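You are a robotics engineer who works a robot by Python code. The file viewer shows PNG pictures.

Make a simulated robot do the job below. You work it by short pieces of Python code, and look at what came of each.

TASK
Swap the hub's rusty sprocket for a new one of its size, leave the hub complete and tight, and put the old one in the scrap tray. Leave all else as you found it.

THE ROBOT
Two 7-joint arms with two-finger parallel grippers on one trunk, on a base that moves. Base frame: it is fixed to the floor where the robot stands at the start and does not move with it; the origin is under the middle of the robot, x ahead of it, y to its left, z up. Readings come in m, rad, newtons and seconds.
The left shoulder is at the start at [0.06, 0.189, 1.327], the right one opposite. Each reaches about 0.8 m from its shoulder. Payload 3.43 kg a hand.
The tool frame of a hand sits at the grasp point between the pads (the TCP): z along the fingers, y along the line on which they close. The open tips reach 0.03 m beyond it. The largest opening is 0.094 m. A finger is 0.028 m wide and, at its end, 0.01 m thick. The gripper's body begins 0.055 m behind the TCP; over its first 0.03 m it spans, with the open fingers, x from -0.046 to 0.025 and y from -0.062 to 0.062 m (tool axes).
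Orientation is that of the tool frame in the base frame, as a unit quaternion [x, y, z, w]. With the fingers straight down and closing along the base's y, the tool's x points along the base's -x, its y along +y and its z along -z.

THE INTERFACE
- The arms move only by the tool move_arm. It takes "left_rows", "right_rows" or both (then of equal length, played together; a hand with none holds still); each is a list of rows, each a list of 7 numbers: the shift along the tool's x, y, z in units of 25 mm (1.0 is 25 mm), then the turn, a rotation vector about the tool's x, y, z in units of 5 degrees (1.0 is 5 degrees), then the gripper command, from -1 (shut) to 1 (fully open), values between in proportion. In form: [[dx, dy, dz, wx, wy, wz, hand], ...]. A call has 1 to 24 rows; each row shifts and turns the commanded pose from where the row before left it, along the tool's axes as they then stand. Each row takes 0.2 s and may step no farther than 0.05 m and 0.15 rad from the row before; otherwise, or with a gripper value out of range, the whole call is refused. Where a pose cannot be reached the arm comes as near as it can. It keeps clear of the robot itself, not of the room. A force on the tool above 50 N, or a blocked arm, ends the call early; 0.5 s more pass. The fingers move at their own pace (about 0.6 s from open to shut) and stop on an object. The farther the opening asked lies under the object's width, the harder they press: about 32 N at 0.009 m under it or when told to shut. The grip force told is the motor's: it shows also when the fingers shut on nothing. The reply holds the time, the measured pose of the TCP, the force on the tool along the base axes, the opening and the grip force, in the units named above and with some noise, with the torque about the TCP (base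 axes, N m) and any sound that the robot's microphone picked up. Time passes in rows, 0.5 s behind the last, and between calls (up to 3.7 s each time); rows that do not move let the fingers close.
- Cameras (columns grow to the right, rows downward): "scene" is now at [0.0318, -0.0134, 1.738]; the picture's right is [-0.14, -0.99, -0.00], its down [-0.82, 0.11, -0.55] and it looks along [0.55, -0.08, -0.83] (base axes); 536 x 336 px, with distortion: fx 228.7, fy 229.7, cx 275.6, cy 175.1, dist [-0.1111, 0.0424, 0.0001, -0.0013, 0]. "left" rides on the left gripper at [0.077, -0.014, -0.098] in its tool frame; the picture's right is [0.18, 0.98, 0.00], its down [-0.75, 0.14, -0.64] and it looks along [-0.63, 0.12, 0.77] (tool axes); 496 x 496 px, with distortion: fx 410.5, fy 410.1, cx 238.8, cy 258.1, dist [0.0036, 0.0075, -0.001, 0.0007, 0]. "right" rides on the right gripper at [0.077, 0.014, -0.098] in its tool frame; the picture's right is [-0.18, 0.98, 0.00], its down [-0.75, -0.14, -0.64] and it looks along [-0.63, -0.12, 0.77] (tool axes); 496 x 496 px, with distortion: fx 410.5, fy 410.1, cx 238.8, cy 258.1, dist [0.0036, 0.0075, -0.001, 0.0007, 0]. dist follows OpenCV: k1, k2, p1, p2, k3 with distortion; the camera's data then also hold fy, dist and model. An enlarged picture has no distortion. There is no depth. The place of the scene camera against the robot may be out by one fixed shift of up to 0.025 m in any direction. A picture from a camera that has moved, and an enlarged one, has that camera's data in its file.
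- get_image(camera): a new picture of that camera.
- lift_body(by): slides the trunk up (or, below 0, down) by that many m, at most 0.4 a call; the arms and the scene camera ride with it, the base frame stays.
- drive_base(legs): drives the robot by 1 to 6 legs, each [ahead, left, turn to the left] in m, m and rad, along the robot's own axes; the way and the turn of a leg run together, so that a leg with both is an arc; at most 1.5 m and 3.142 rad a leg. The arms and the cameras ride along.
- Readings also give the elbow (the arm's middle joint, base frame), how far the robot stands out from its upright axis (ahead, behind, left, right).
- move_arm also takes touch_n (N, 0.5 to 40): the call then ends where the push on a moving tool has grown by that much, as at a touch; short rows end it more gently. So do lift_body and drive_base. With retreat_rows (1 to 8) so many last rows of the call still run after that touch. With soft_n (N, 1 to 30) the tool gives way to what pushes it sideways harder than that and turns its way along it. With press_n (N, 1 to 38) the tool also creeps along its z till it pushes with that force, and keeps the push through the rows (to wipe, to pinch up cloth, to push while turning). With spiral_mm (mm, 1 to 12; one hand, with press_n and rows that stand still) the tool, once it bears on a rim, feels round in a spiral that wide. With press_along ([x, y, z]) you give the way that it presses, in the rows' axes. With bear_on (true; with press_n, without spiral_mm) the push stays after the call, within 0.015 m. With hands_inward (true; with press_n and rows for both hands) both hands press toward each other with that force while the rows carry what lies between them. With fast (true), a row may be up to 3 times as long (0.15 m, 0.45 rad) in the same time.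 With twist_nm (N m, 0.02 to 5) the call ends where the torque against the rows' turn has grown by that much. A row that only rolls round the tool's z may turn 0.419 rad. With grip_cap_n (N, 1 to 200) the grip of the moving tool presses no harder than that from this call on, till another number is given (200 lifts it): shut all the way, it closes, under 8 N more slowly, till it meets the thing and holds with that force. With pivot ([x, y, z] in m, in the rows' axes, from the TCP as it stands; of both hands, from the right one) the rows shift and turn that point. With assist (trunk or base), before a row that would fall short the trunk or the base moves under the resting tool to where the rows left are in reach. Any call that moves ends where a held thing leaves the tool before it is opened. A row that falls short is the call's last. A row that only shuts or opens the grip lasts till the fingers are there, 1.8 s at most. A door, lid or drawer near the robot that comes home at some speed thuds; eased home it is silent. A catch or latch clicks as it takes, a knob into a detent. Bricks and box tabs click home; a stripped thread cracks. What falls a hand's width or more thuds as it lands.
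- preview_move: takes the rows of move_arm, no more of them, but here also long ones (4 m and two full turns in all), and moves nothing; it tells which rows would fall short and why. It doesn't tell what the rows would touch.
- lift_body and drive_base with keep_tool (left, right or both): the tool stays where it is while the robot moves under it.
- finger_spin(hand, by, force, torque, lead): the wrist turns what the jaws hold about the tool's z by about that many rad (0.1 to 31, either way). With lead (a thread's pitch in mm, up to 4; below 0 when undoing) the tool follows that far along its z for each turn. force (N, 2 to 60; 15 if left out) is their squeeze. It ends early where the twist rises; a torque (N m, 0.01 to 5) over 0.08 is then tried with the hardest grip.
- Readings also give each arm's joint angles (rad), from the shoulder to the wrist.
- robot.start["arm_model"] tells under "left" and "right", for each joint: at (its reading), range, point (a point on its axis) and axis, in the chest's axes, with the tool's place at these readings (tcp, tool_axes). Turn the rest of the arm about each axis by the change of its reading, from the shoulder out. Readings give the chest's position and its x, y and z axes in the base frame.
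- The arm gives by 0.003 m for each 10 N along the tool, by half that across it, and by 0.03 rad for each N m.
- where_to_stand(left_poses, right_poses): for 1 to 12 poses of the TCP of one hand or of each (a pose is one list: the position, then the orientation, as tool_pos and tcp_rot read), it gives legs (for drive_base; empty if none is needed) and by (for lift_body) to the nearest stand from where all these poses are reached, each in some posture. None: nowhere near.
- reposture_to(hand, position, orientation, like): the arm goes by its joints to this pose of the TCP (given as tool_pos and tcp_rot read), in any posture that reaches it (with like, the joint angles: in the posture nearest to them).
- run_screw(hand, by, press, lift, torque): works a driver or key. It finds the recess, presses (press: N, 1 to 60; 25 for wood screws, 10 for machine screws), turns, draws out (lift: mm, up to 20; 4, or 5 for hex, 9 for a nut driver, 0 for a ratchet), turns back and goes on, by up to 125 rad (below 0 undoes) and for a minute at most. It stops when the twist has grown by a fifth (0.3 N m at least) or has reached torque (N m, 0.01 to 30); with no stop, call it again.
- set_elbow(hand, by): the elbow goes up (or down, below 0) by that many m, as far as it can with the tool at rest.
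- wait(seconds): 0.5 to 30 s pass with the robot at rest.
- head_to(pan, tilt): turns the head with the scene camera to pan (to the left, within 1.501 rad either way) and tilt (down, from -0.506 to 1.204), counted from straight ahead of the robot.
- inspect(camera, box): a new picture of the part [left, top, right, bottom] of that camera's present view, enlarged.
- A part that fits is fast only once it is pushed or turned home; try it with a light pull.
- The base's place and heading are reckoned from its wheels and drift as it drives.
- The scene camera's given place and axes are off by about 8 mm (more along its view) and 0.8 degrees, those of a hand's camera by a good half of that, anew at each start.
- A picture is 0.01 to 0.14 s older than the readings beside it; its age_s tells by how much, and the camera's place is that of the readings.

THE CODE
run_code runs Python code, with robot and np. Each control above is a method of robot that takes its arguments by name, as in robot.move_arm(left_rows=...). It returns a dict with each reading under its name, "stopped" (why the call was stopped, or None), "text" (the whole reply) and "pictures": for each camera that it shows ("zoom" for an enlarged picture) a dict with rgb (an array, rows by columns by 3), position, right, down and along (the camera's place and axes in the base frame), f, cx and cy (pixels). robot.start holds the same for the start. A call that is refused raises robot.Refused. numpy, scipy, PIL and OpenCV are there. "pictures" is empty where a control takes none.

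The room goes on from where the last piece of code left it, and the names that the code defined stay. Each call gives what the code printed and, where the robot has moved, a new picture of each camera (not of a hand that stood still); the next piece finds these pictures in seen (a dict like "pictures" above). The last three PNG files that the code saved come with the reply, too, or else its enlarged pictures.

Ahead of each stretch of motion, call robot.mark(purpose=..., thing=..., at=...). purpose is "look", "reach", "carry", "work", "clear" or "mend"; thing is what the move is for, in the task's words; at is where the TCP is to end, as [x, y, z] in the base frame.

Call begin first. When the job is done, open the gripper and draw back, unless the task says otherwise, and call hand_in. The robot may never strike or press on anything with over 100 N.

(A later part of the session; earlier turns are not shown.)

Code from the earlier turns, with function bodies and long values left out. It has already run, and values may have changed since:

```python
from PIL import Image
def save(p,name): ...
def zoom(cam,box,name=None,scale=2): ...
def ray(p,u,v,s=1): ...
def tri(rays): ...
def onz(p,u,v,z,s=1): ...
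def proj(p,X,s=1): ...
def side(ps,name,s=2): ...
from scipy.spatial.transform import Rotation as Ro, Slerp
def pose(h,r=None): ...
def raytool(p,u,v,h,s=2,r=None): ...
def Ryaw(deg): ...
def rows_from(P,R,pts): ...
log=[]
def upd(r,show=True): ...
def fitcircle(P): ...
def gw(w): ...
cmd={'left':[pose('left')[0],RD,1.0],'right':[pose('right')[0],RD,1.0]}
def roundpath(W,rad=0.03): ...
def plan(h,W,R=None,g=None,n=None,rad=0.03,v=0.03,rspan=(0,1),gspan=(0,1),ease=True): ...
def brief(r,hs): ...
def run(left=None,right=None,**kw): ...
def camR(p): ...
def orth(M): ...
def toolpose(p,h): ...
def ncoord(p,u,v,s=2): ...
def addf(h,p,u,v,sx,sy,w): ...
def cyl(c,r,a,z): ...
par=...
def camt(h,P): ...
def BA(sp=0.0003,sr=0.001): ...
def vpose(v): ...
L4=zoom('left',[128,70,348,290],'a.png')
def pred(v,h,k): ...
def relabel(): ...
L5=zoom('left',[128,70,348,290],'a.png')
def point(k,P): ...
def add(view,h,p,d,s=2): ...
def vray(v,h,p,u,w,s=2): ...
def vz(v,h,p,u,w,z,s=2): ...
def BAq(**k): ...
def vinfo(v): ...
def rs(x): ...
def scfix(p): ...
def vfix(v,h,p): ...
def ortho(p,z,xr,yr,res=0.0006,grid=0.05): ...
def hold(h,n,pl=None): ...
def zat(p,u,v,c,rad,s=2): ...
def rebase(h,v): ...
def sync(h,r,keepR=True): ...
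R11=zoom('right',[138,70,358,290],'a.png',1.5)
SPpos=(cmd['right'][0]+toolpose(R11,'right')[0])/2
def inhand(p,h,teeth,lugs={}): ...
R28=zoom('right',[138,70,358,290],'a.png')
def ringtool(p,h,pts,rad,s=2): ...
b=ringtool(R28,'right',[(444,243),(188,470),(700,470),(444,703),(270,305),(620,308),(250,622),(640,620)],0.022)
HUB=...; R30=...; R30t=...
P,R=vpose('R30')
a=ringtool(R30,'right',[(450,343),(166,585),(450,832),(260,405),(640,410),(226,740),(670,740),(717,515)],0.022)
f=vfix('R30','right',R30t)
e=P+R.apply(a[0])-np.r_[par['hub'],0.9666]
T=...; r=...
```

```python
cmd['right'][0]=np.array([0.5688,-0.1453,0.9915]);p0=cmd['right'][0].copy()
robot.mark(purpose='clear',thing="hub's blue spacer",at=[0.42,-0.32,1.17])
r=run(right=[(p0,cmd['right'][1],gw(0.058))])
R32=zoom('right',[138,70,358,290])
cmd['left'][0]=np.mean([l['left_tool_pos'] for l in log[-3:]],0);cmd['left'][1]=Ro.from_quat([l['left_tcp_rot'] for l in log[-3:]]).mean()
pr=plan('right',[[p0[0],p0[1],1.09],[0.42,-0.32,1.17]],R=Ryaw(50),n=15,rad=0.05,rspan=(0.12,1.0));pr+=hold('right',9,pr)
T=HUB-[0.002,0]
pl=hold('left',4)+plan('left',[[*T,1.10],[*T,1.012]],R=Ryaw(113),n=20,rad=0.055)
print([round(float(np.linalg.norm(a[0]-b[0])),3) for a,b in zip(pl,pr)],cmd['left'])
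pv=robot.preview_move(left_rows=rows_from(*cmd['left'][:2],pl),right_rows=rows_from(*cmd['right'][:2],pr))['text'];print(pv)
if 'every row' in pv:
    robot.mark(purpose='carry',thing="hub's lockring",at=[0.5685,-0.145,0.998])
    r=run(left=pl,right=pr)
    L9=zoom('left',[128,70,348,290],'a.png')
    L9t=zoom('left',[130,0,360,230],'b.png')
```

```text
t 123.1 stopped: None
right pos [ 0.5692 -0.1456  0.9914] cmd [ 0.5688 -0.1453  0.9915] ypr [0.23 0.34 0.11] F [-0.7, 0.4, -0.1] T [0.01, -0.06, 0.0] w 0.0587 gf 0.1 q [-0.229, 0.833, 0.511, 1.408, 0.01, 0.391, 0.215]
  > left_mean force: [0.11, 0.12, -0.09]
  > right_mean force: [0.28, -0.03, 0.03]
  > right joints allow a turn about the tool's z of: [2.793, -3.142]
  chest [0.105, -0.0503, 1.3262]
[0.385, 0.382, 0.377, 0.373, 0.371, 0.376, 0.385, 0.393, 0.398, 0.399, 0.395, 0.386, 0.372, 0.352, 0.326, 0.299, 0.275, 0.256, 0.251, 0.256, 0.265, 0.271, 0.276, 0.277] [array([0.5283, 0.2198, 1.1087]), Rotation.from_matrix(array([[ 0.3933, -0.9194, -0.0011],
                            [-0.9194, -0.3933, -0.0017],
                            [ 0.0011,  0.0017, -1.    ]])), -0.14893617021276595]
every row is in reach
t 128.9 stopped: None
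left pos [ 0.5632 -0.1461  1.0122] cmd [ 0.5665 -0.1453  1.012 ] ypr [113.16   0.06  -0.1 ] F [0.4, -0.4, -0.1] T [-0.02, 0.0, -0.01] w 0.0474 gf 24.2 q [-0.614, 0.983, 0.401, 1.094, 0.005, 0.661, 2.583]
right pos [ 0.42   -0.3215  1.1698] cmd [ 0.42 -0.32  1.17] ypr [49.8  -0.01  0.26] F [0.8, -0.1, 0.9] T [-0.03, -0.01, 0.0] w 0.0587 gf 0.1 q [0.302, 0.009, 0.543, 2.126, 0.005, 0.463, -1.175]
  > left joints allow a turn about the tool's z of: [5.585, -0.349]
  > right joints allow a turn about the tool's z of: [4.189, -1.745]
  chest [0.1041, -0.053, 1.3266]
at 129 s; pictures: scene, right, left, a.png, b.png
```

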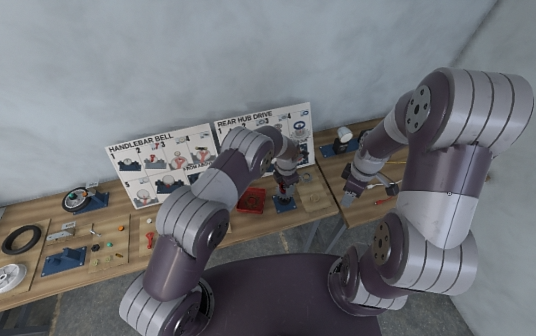

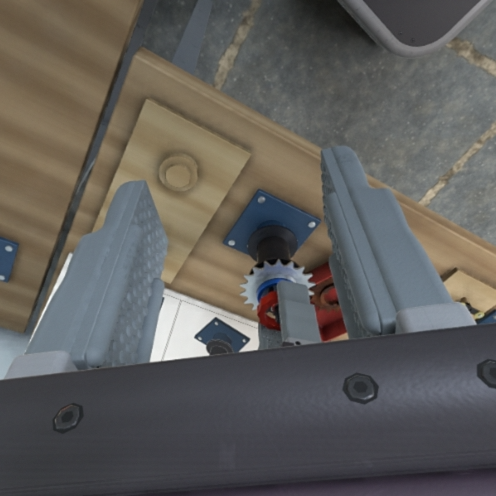

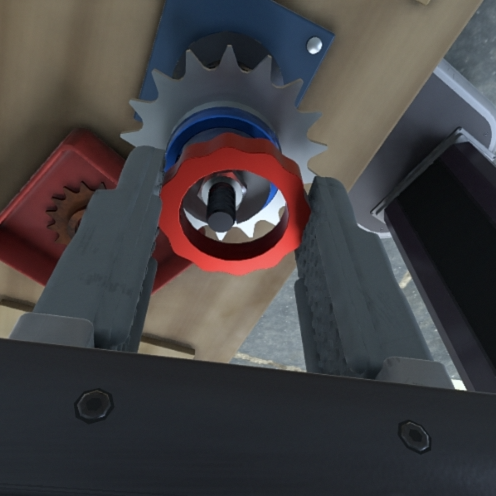

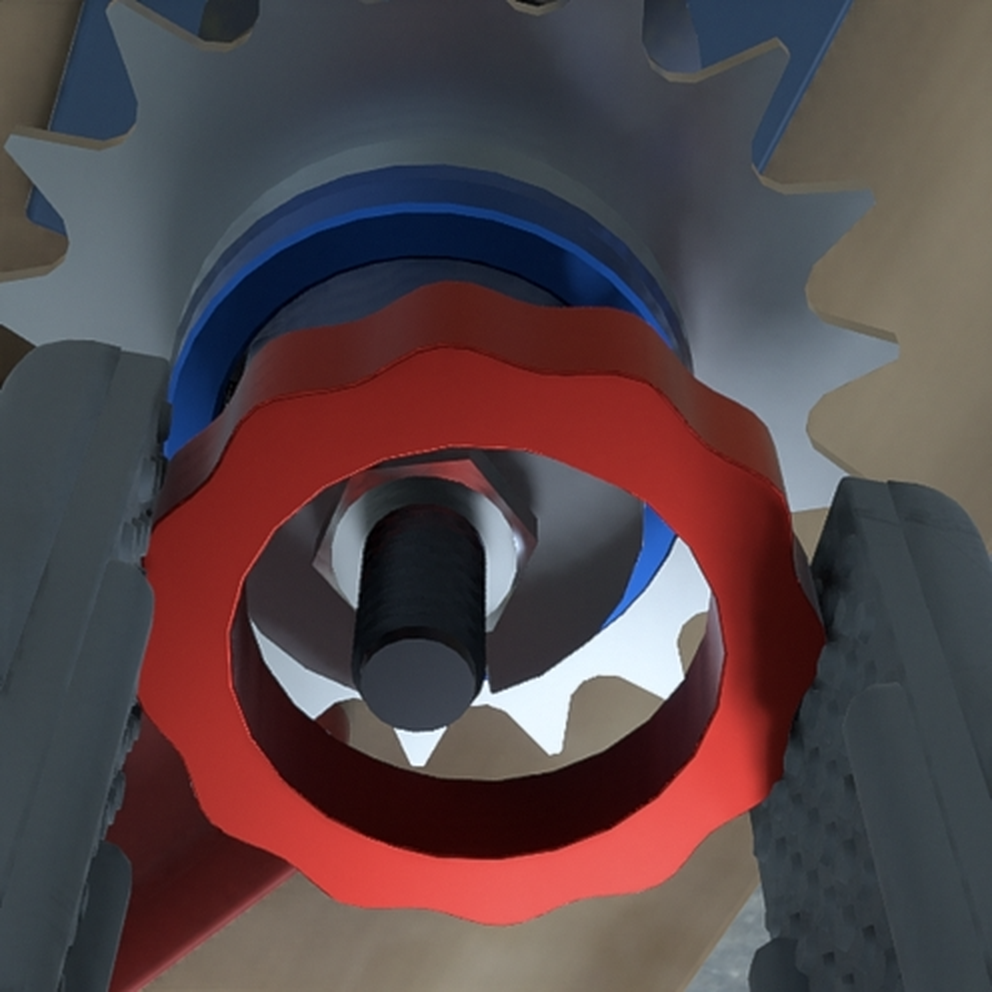

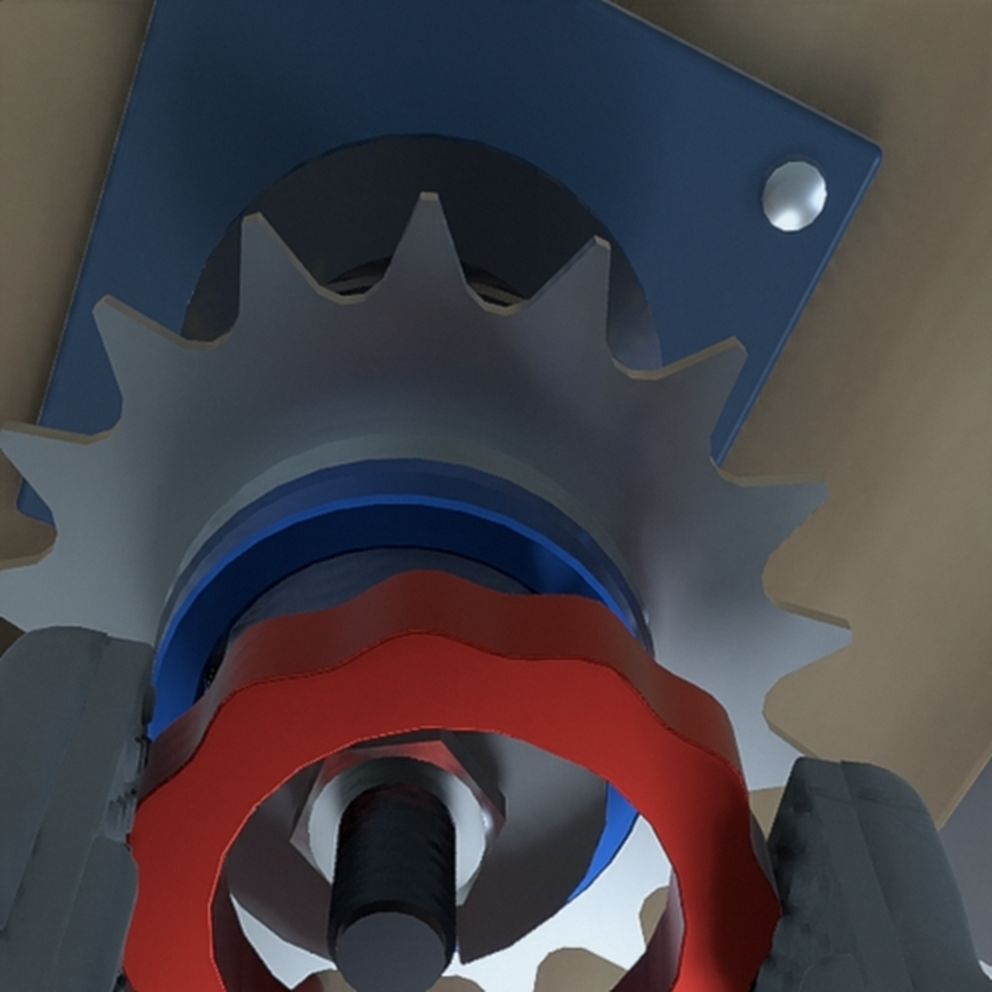

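```python
add('L9','left',L9,{'axle':(417,686),('t',0):(7,148),('t',17):(110,8),('t',11):(897,349),('t',12):(873,200),('t',13):(783,53),('t',6):(420,765),('t',7):(555,753)})
add('L9','left',L9t,{'FR':(793,197),('t',15):(429,199),('t',16):(252,220),('t',14):(602,245)})
BAq();relabel();vinfo('L9');vinfo('L8')
ar=ringtool(L9,'left',[(452,347),(640,379),(258,405),(782,497),(824,642),(508,924),(205,822),(350,905),(680,882)],0.025);print(ar)
ab=ringtool(L9,'left',[(470,446),(228,645),(725,650),(490,858),(300,507),(650,507),(280,775),(680,775)],0.0176);print(ab)
rebase('left','L9');P8,R8_=vpose('L8')
r=run(left=plan('left',[[P8[0],P8[1],1.0065]],R=Ryaw(113),n=3))
L10=zoom('left',[128,70,348,290],'a.png')
L10t=zoom('left',[130,0,360,230],'b.png')
```

```text
rms 1.025865158689779 max 5.540543252467038
left [-0.003   0.0015  0.0055 -0.001   0.0039 -0.0016] +- [0.0003 0.0002 0.0004 0.0009 0.0012 0.0011]
right [-0.0006  0.0001  0.0013 -0.0024  0.0051 -0.0045] +- [0.0003 0.0002 0.0004 0.0008 0.0011 0.0011]
fin [0.0008 0.0137] +- [0.0001 0.0001]
hub [ 0.5685 -0.1452] +- [0.0002 0.0002]
t [0.0402 0.0966 0.9548] +- [0.0001 0.0661 0.0004]
g [ 0.0142 10.1006 12.8293  0.977 ] +- [0.     0.0848 0.0565 0.0004]
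new [ 0.5671 -0.2826  0.1072  0.8693] +- [0.0003 0.0003 0.0845 0.0005]
l [ 0.0148 10.152   9.4311  0.875 ] +- [0.     0.165  0.147  0.0005]
L4 ('rt', 5) 0.003
 -> 5
L4 ('rb', 5) 0.0039
 -> 5
R2 ('rt', 6) 0.003
 -> 6
R7 BL 0.0035
R13 ('t', 5) 0.0036
 -> 5
L9 ('t', 0) 0.0036
 -> 0
L9 [ 0.5644 -0.1461  1.0124] [113.03   0.16  -0.18] hub top in tool [ 0.0008 -0.0043  0.0354]
L8 [ 0.5687 -0.1452  1.0038] [113.07   0.15  -0.1 ] hub top in tool [-0.0001  0.0001  0.0268]
(array([-0.0007,  0.0001,  0.0186]), np.float64(0.0002747998418158451))
(array([ 0.0002, -0.0001,  0.0174]), np.float64(8.332185743635183e-05))
t 130.0 stopped: None
left pos [ 0.5688 -0.1454  1.0077] cmd [ 0.5687 -0.1452  1.0065] ypr [113.1   -0.29  -0.19] F [0.0, -0.4, -0.4] T [0.01, 0.01, 0.02] w 0.0474 gf 24.3 q [-0.609, 1.005, 0.394, 1.073, -0.002, 0.66, 2.581]
  > left joints allow a turn about the tool's z of: [5.585, -0.349]
  chest [0.104, -0.053, 1.3266]
at 130 s; pictures: scene, left, a.png, b.png
```

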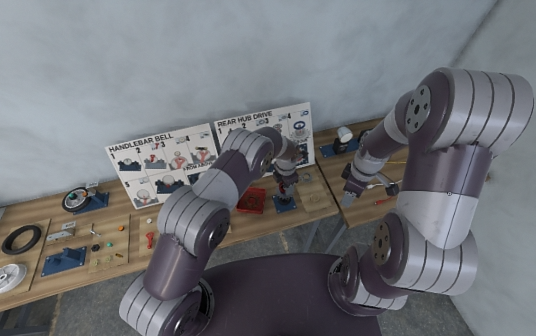

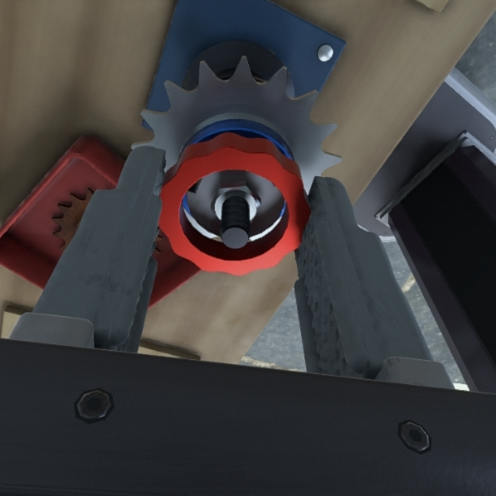

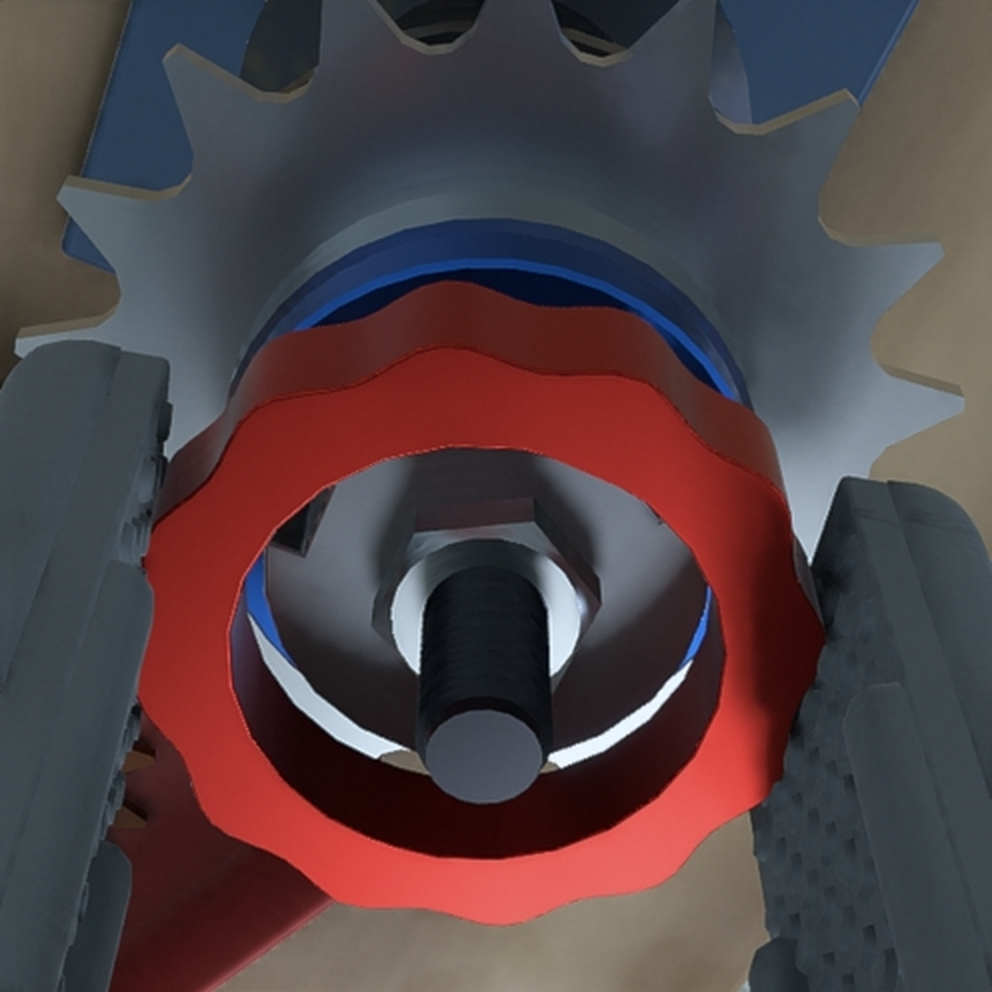

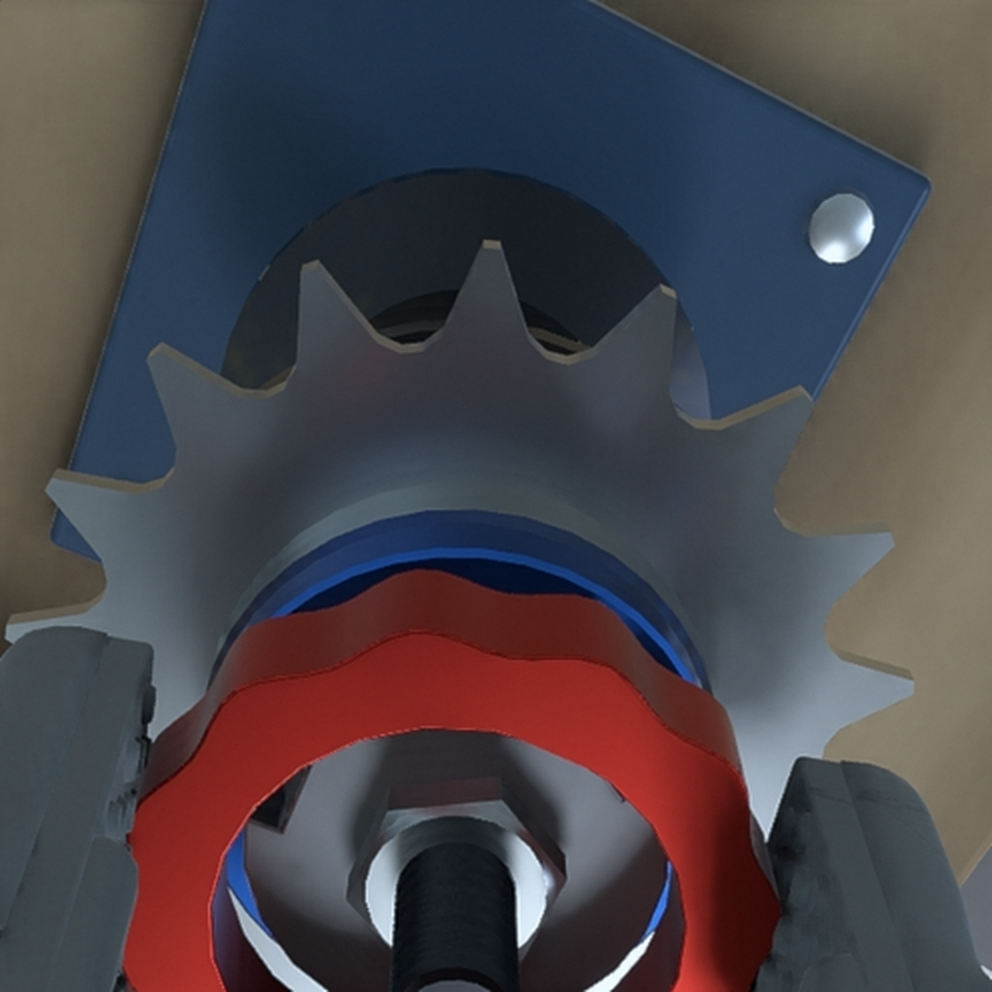

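```python
add('L10','left',L10,{'axle':(484,756),('t',0):(60,194),('t',17):(168,57),('t',11):(963,403),('t',12):(942,252),('t',13):(854,105),('g',0,1):(304,556),('g',2,-1):(662,524),('g',0,-1):(334,486)})
add('L10','left',L10t,{'FR':(841,229),('t',15):(491,248),('t',16):(310,268),('t',14):(668,293)})
BAq();vinfo('L10');P,R=vpose('L10')
rc=np.array([-0.0002,0.0,0.0275])
e=P+R.apply(rc)-np.r_[par['hub'],par['g'][3]];print(e)
rebase('left','L10');T=P[:2]-e[:2]
zz=P[2]-np.array([0.001,0.002,0.0035,0.005,0.0065,0.008,0.0095,0.011,0.0125,0.014])
r=run(left=[(np.r_[T,z],Ryaw(113),gw(0.040)) for z in zz],touch_n=5)
L11=zoom('left',[128,70,348,290],'a.png')
R33=zoom('right',[235,255,320,340],'b.png')
```

```text
rms 1.0324445986964323 max 5.55527549949008
left [-0.0029  0.0015  0.0054 -0.001   0.0038 -0.0016] +- [0.0003 0.0002 0.0004 0.0008 0.0012 0.0011]
right [-0.0005  0.0001  0.0012 -0.0024  0.0049 -0.0043] +- [0.0003 0.0002 0.0004 0.0008 0.0011 0.0011]
fin [0.0008 0.0137] +- [0.0001 0.0001]
hub [ 0.5685 -0.1451] +- [0.0002 0.0002]
t [0.0402 0.0922 0.9549] +- [0.0001 0.0655 0.0003]
g [ 0.0142 10.0697 12.8513  0.9771] +- [0.     0.084  0.0556 0.0003]
new [ 0.567  -0.2825  0.101   0.8694] +- [0.0003 0.0003 0.0843 0.0005]
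l [ 0.0148 10.1461  9.431   0.8751] +- [0.     0.1649 0.147  0.0005]
L10 [ 0.569  -0.1449  1.0067] [113.07  -0.29  -0.22] hub top in tool [-0.0002  0.0007  0.0295]
[0.0006 0.0003 0.002 ]
t 132.3 stopped: stopped in row 9 (left hand): the force on the tool changed by as much as was asked; the commanded pose now lies on the row's line, as far along as the tool got
left pos [ 0.5689 -0.1461  0.9979] cmd [ 0.5684 -0.1452  0.9927] ypr [113.     0.16   0.38] F [-0.9, 0.6, -0.4] T [-0.04, 0.03, 0.0] w 0.0474 gf 24.0 q [-0.611, 1.04, 0.386, 1.049, -0.007, 0.672, 2.588]
  > left joints allow a turn about the tool's z of: [5.585, -0.349]
  > stopped in row 9 (left hand): the force on the tool changed by as much as was asked; the commanded pose now lies on the row's line, as far along as the tool got
  chest [0.1039, -0.053, 1.3265]
at 132 s; pictures: scene, left, a.png, b.png
```

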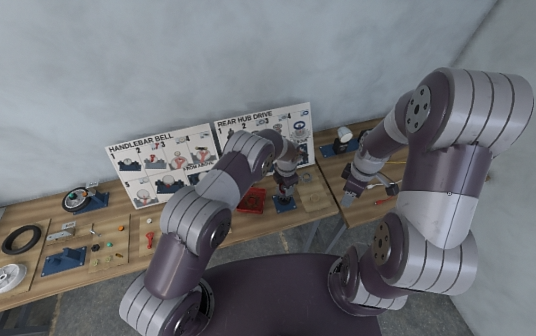

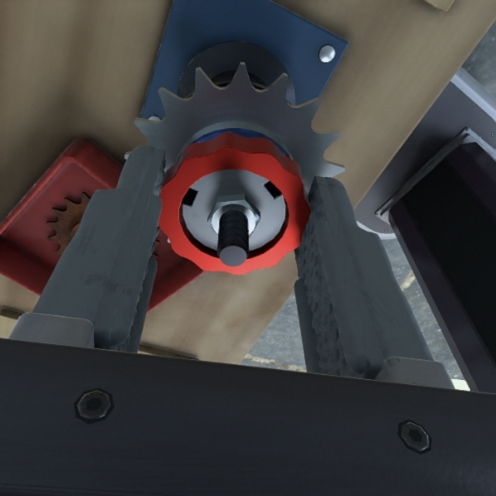

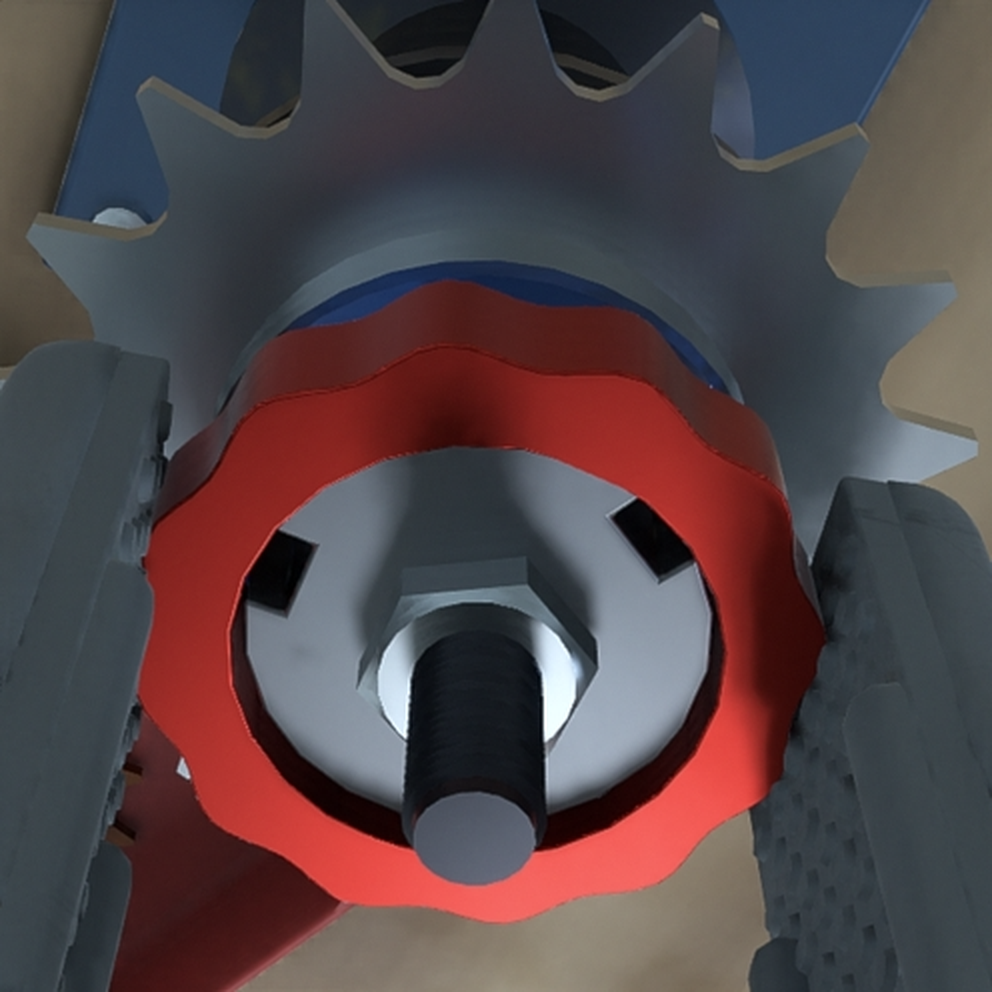

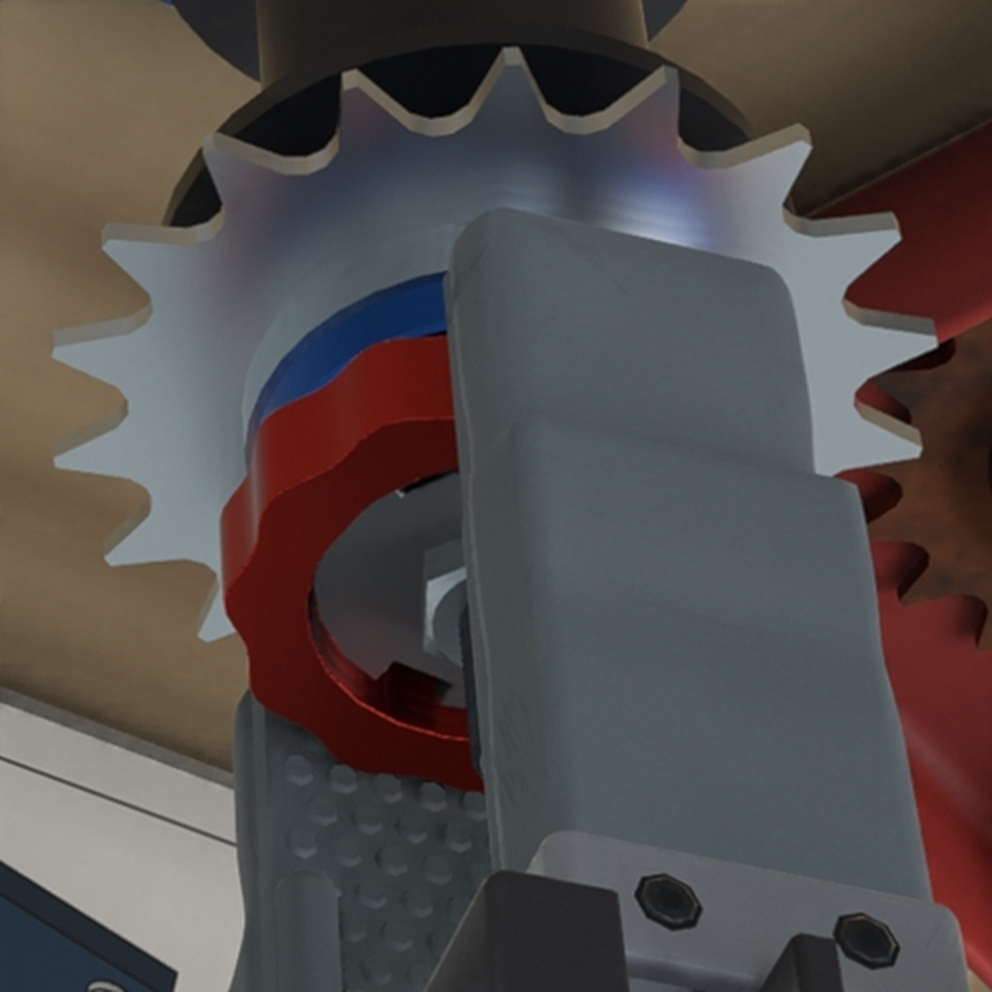

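```python
add('L11','left',L11,{'axle':(473,838),('t',0):(29,230),('t',17):(142,89),('t',11):(977,448),('t',12):(954,291),('t',13):(863,139),('t',14):(709,26),('g',0,1):(287,617),('g',0,-1):(319,544),('g',2,-1):(660,581),('g',2,1):(610,515)})
BAq();vinfo('L11');rebase('left','L11')
robot.mark(purpose='work',thing="hub's lockring",at=[0.5685,-0.145,0.995])
p0=cmd['left'][0].copy()
ys=113-np.cumsum([6,12,18,20,20,20,20,18,11,5])
r=run(left=[(p0,Ryaw(y),gw(0.040)) for y in ys],press_n=5,twist_nm=0.4)
L12=zoom('left',[128,70,348,290],'a.png')
R34=zoom('right',[235,255,320,340],'b.png')
```

```text
rms 1.0413862689230355 max 5.565956598357139
left [-0.0028  0.0015  0.0052 -0.0007  0.0039 -0.0016] +- [0.0003 0.0002 0.0004 0.0008 0.0012 0.0011]
right [-0.0004  0.0001  0.001  -0.0024  0.0048 -0.0042] +- [0.0003 0.0002 0.0004 0.0008 0.0011 0.0011]
fin [0.0009 0.0137] +- [0.0001 0.0001]
hub [ 0.5683 -0.1451] +- [0.0002 0.0002]
t [0.0402 0.0853 0.9552] +- [0.0001 0.0652 0.0003]
g [ 0.0142 10.0607 12.882   0.9774] +- [0.     0.083  0.0544 0.0003]
new [ 0.5669 -0.2824  0.094   0.8697] +- [0.0003 0.0003 0.0842 0.0005]
l [ 0.0148 10.1392  9.4309  0.8754] +- [0.     0.1648 0.147  0.0005]
L11 [ 0.5685 -0.1454  0.9985] [113.1    0.13   0.42] hub top in tool [-0.0002  0.      0.0211]
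t 134.7 stopped: None
left pos [ 0.5682 -0.1453  0.9993] cmd [ 0.5685 -0.1454  0.9985] ypr [-37.2   -0.15   0.07] F [-0.6, 3.6, 5.1] T [-0.04, 0.03, 0.08] w 0.0474 gf 23.8 q [-0.609, 1.037, 0.393, 1.047, 0.0, 0.663, -0.04]
  > left joints allow a turn about the tool's z of: [2.967, -2.967]
  chest [0.1032, -0.0529, 1.3271]
at 135 s; pictures: scene, left, a.png, b.png
```

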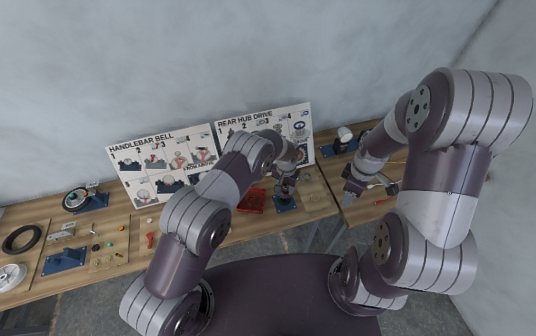

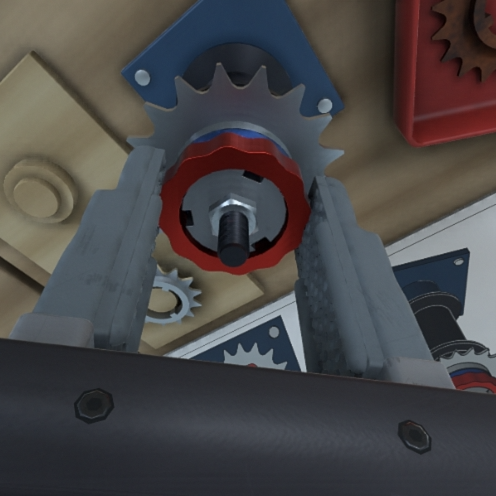

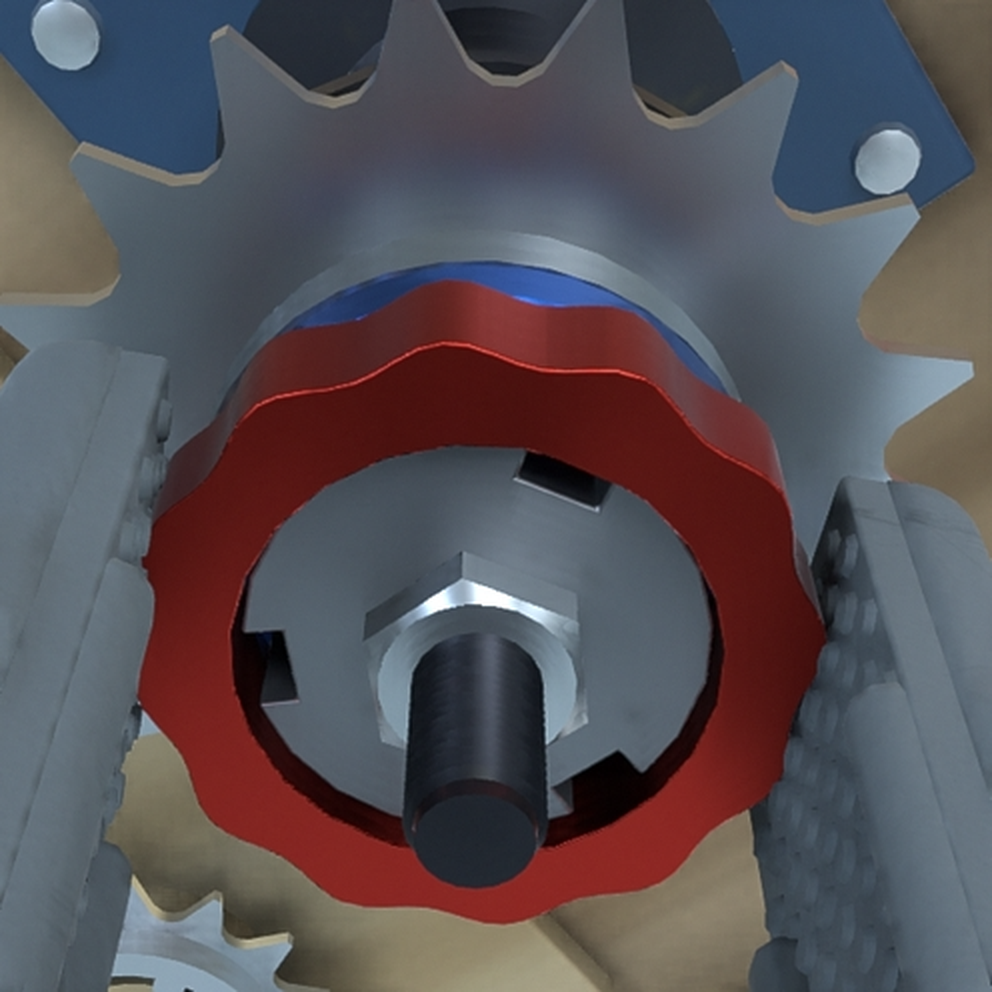

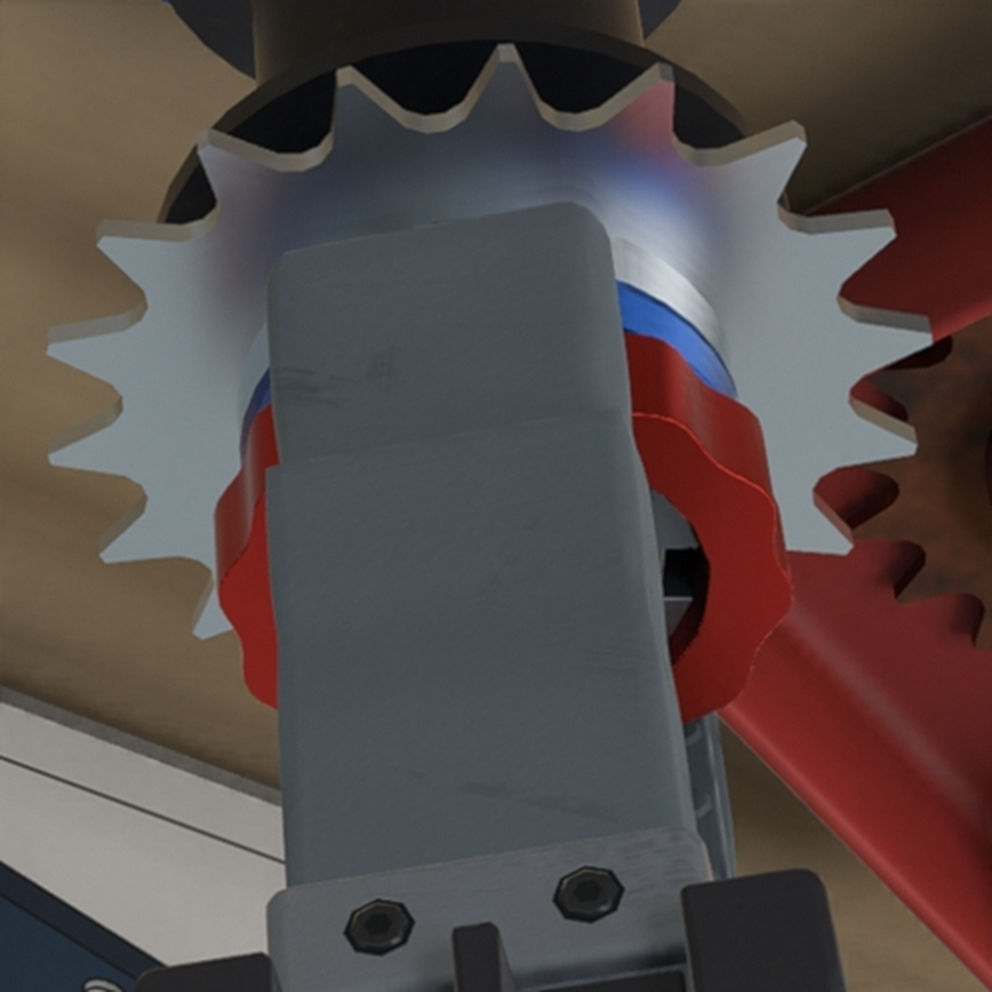

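```python
r=upd(robot.finger_spin(hand='left',by=20.94,force=25,torque=0.7,lead=1.0),False);brief(r,['left'])
L13=zoom('left',[128,70,348,290],'a.png')
R35=zoom('right',[235,255,320,340],'b.png')
```

```text
t 180.5 stopped: the twist at the wrist rose to the torque asked for
left pos [ 0.5683 -0.1457  0.9968] cmd [ 0.5685 -0.1454  0.9985] ypr [-37.2   0.   -0. ] F [-0.9, -0.6, -0.4] T [0.01, 0.0, 0.05] w 0.0714 gf 0.0 q [-0.609, 1.028, 0.415, 1.033, 0.003, 0.661, -0.045]
  > left_mean force: [-0.11, -0.13, -0.01]
  > right_mean force: [0.08, -0.15, -0.17]
  > fingers rolled: 16.685
  > strokes: 9
  > stopped: the twist at the wrist rose to the torque asked for
  chest [0.1053, -0.053, 1.327]
at 181 s; pictures: scene, left, a.png, b.png
```

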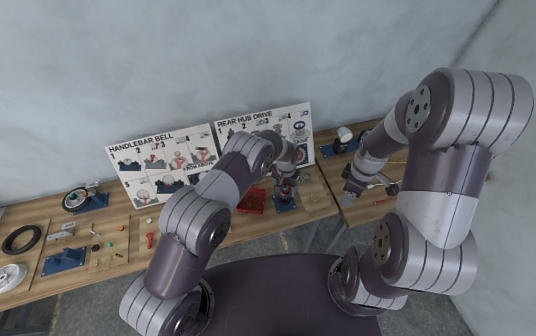

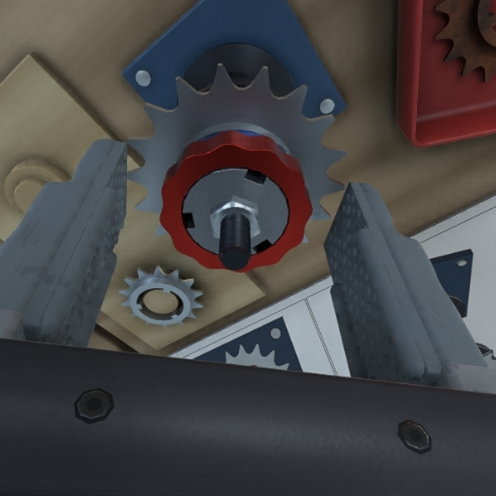

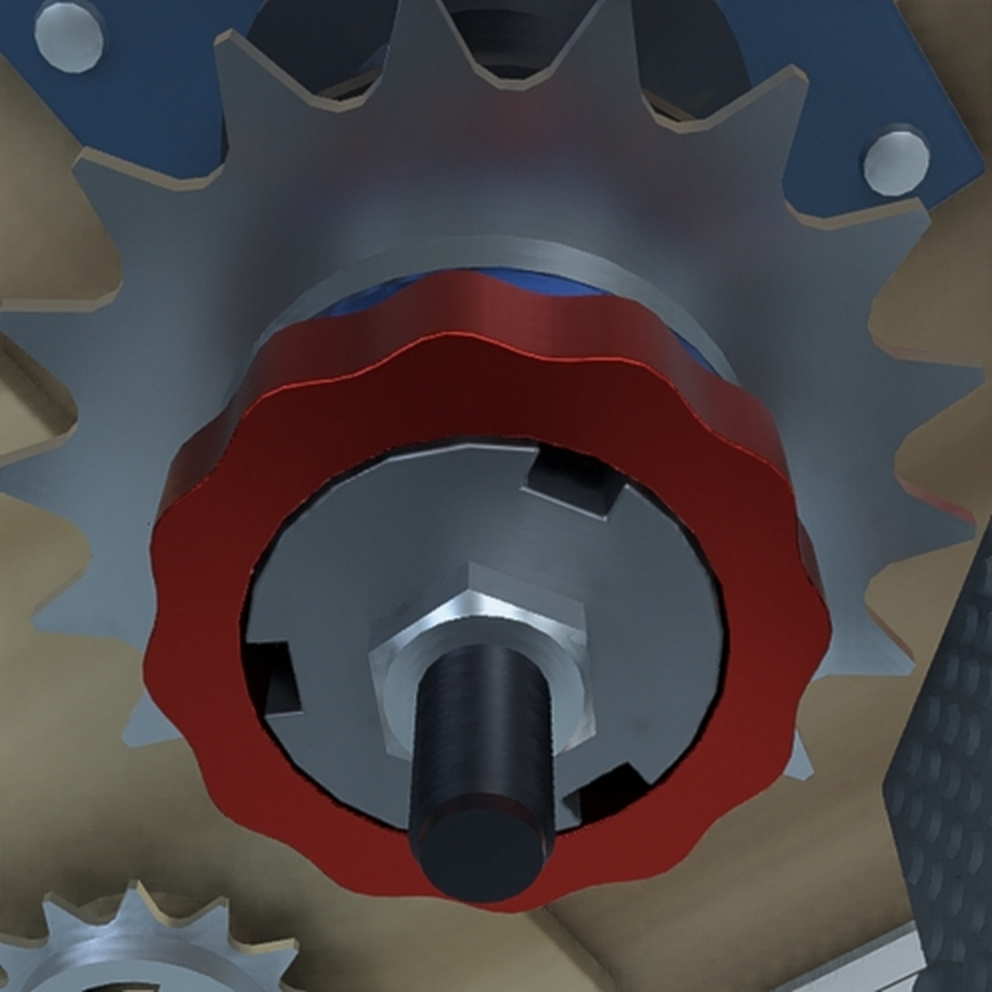

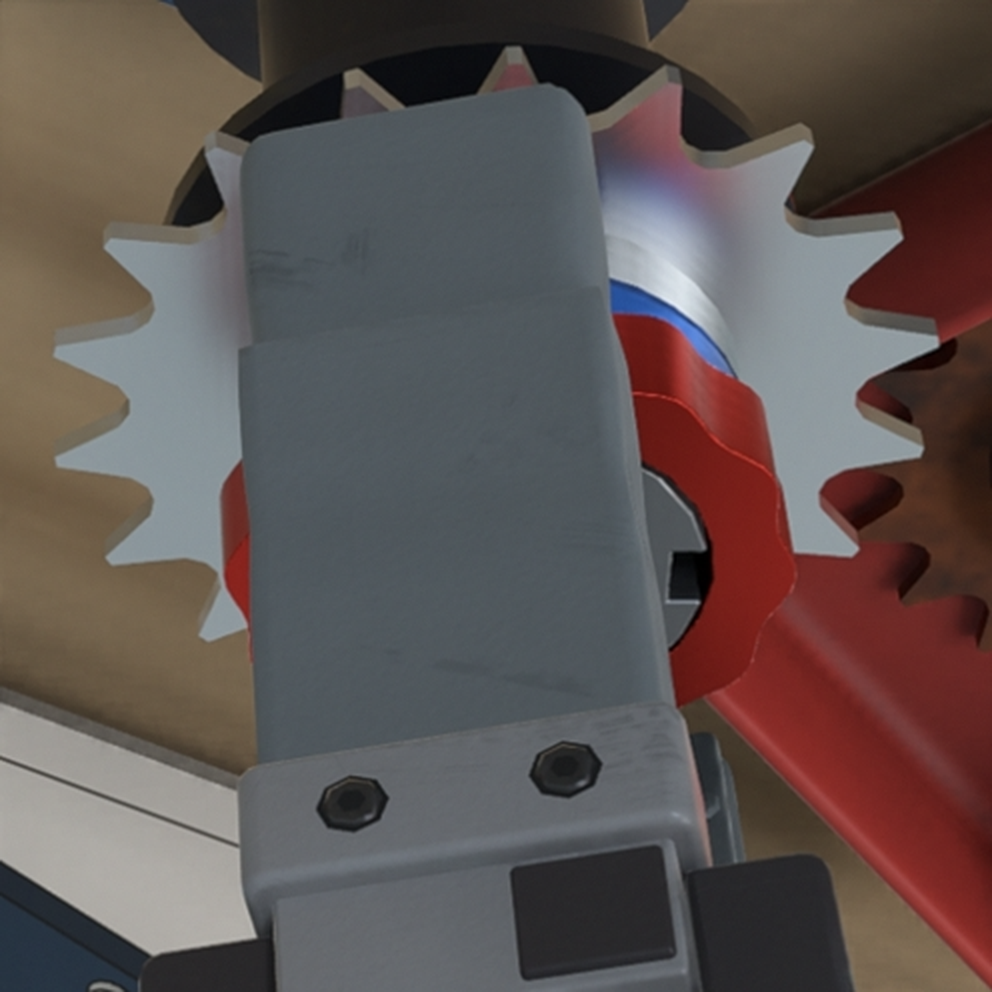

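```python
add('L13','left',L13,{'axle':(481,855),('g',1,1):(521,487),('g',1,-1):(605,520),('g',2,-1):(290,641),('g',2,1):(303,712),('g',0,1):(629,760),'FR':(69,38),'BL':(896,163)})
BAq();vinfo('L13');vinfo('L5');vinfo('L4')
from scipy.ndimage import map_coordinates,gaussian_filter
def polar(f,z,rs,angs,c):
    A,Rr=np.meshgrid(np.radians(angs),rs,indexing='ij');X=np.c_[(c[0]+Rr*np.cos(A)).ravel(),(c[1]+Rr*np.sin(A)).ravel(),np.full(A.size,z)]
    uv=proj(f,X);im=np.asarray(f['rgb']).astype(float)
    return np.stack([map_coordinates(im[...,k],[uv[:,1],uv[:,0]],order=3).reshape(A.shape) for k in range(3)],-1)
ims=[]
c=par['hub'];z=par['g'][3]
for v,p in(('L4',L4),('L5',L5),('L13',L13)):
    f=vfix(v,'left',p);ims.append(ortho(f,z,(c[0]-0.028,c[0]+0.028),(c[1]-0.028,c[1]+0.028),res=0.0001,grid=0))
Image.fromarray(np.hstack(ims)).save('a.png')
# shift of hub face (groove edges) and of the ring's bore edge, each against the start picture
n=ims[0].shape[0];yy,xx=np.mgrid[:n,:ims[0].shape[1]];rr=np.hypot(yy-280,xx-280)*0.1
for (v,p),im in zip((('L4',L4),('L5',L5),('L13',L13)),ims):
    f=vfix(v,'left',p);rs_=np.arange(0.0160,0.0195,0.00002);angs=np.arange(0,360,2.)
    Pp=polar(f,z,rs_,angs,c);red=Pp[...,0]-Pp[...,1];gr=Pp[...,2]
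    e1=[];e2=[]
    for i,a_ in enumerate(angs):
        t=red[i]>0.5*red[i,-20:].mean();j=len(t)-np.argmin(t[::-1]);e1.append(rs_[min(j,len(t)-1)])
        t=gr[i]>0.55*gr[i,:15].mean();j=np.argmin(t);e2.append(rs_[j] if gr[i,:15].mean()>40 else np.nan)
    out=[]
    for e in(np.array(e1),np.array(e2)):
        ok=np.isfinite(e)&(abs(e-np.nanmedian(e))<0.0005)&(abs((angs+25+180)%360-180)>25)&(abs((angs-10+60)%120-60)>16)
        A=np.c_[np.ones(ok.sum()),np.cos(np.radians(angs[ok]+25)),np.sin(np.radians(angs[ok]+25))];out.append(np.linalg.lstsq(A,e[ok],rcond=None)[0]*1000)
    print(v,'ring',out[0],'hub',out[1],'ring-hub along view (mm)',out[0][1]-out[1][1])
```

```text
rms 1.0381365803076714 max 5.568247773213109
left [-0.0028  0.0015  0.0052 -0.0007  0.0036 -0.0016] +- [0.0003 0.0002 0.0004 0.0008 0.0011 0.0011]
right [-0.0004  0.0001  0.0011 -0.0024  0.0049 -0.0043] +- [0.0003 0.0002 0.0004 0.0008 0.0011 0.0011]
fin [0.0009 0.0137] +- [0.0001 0.0001]
hub [ 0.5683 -0.145 ] +- [0.0002 0.0002]
t [0.0402 0.0902 0.9551] +- [0.0001 0.065  0.0003]
g [ 0.0142 10.077  12.8837  0.9773] +- [0.     0.0814 0.0524 0.0003]
new [ 0.5668 -0.2824  0.0998  0.8696] +- [0.0003 0.0003 0.084  0.0005]
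l [ 0.0148 10.1449  9.431   0.8753] +- [0.     0.1647 0.1469 0.0004]
L13 [ 0.5679 -0.1453  0.9967] [-37.23  -0.12  -0.19] hub top in tool [-0.0001  0.0005  0.0194]
L5 [ 0.5692 -0.1457  0.9975] [-35.34  -0.19  -0.32] hub top in tool [0.0013 0.0001 0.0202]
L4 [ 0.5695 -0.145   0.9977] [-34.76  -0.21   0.08] hub top in tool [ 0.0011 -0.0008  0.0204]
L4 ring [17.626  -0.0655 -0.0396] hub [17.1291 -0.0632 -0.0589] ring-hub along view (mm) -0.0023232469553289975
L5 ring [17.5978 -0.11   -0.08  ] hub [17.1018 -0.121  -0.0838] ring-hub along view (mm) 0.010997717695366435
L13 ring [17.6427 -0.1585  0.0017] hub [17.1357 -0.1278 -0.0247] ring-hub along view (mm) -0.030653351816619462
at 181 s; pictures: a.png
```

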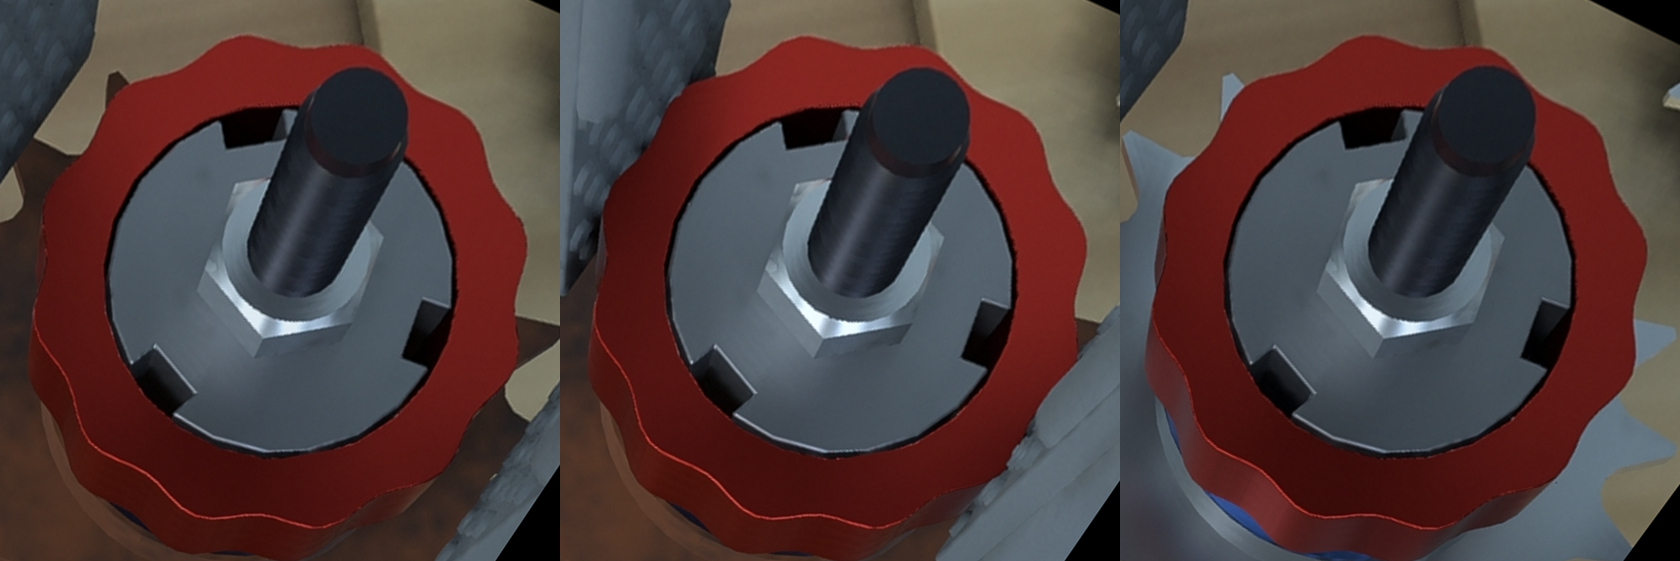

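```python
rebase('left','L13');cmd['left'][2]=gw(0.0714);p0=cmd['left'][0].copy()
robot.mark(purpose='clear',thing="hub's lockring",at=[0.49,0.03,1.17])
r=run(left=plan('left',[[p0[0],p0[1],1.10],[0.49,0.03,1.17]],R=Ryaw(-20),g=1.0,rad=0.055,v=0.04,rspan=(0.15,1),gspan=(0.1,0.7)))
S7=zoom('scene',[232,168,334,232],'a.png')
R36=zoom('right',[235,250,325,340],'b.png')
```

```text
t 183.4 stopped: None
left pos [0.4893 0.0319 1.1696] cmd [0.49 0.03 1.17] ypr [-20.04   0.19  -0.43] F [-0.4, -0.1, -0.3] T [-0.03, 0.0, 0.02] w 0.0918 gf 0.0 q [-0.309, 0.168, 0.578, 1.787, 0.012, 0.611, -0.051]
  > left joints allow a turn about the tool's z of: [2.967, -2.967]
  chest [0.1049, -0.0524, 1.3274]
at 183 s; pictures: scene, left, a.png, b.png
```

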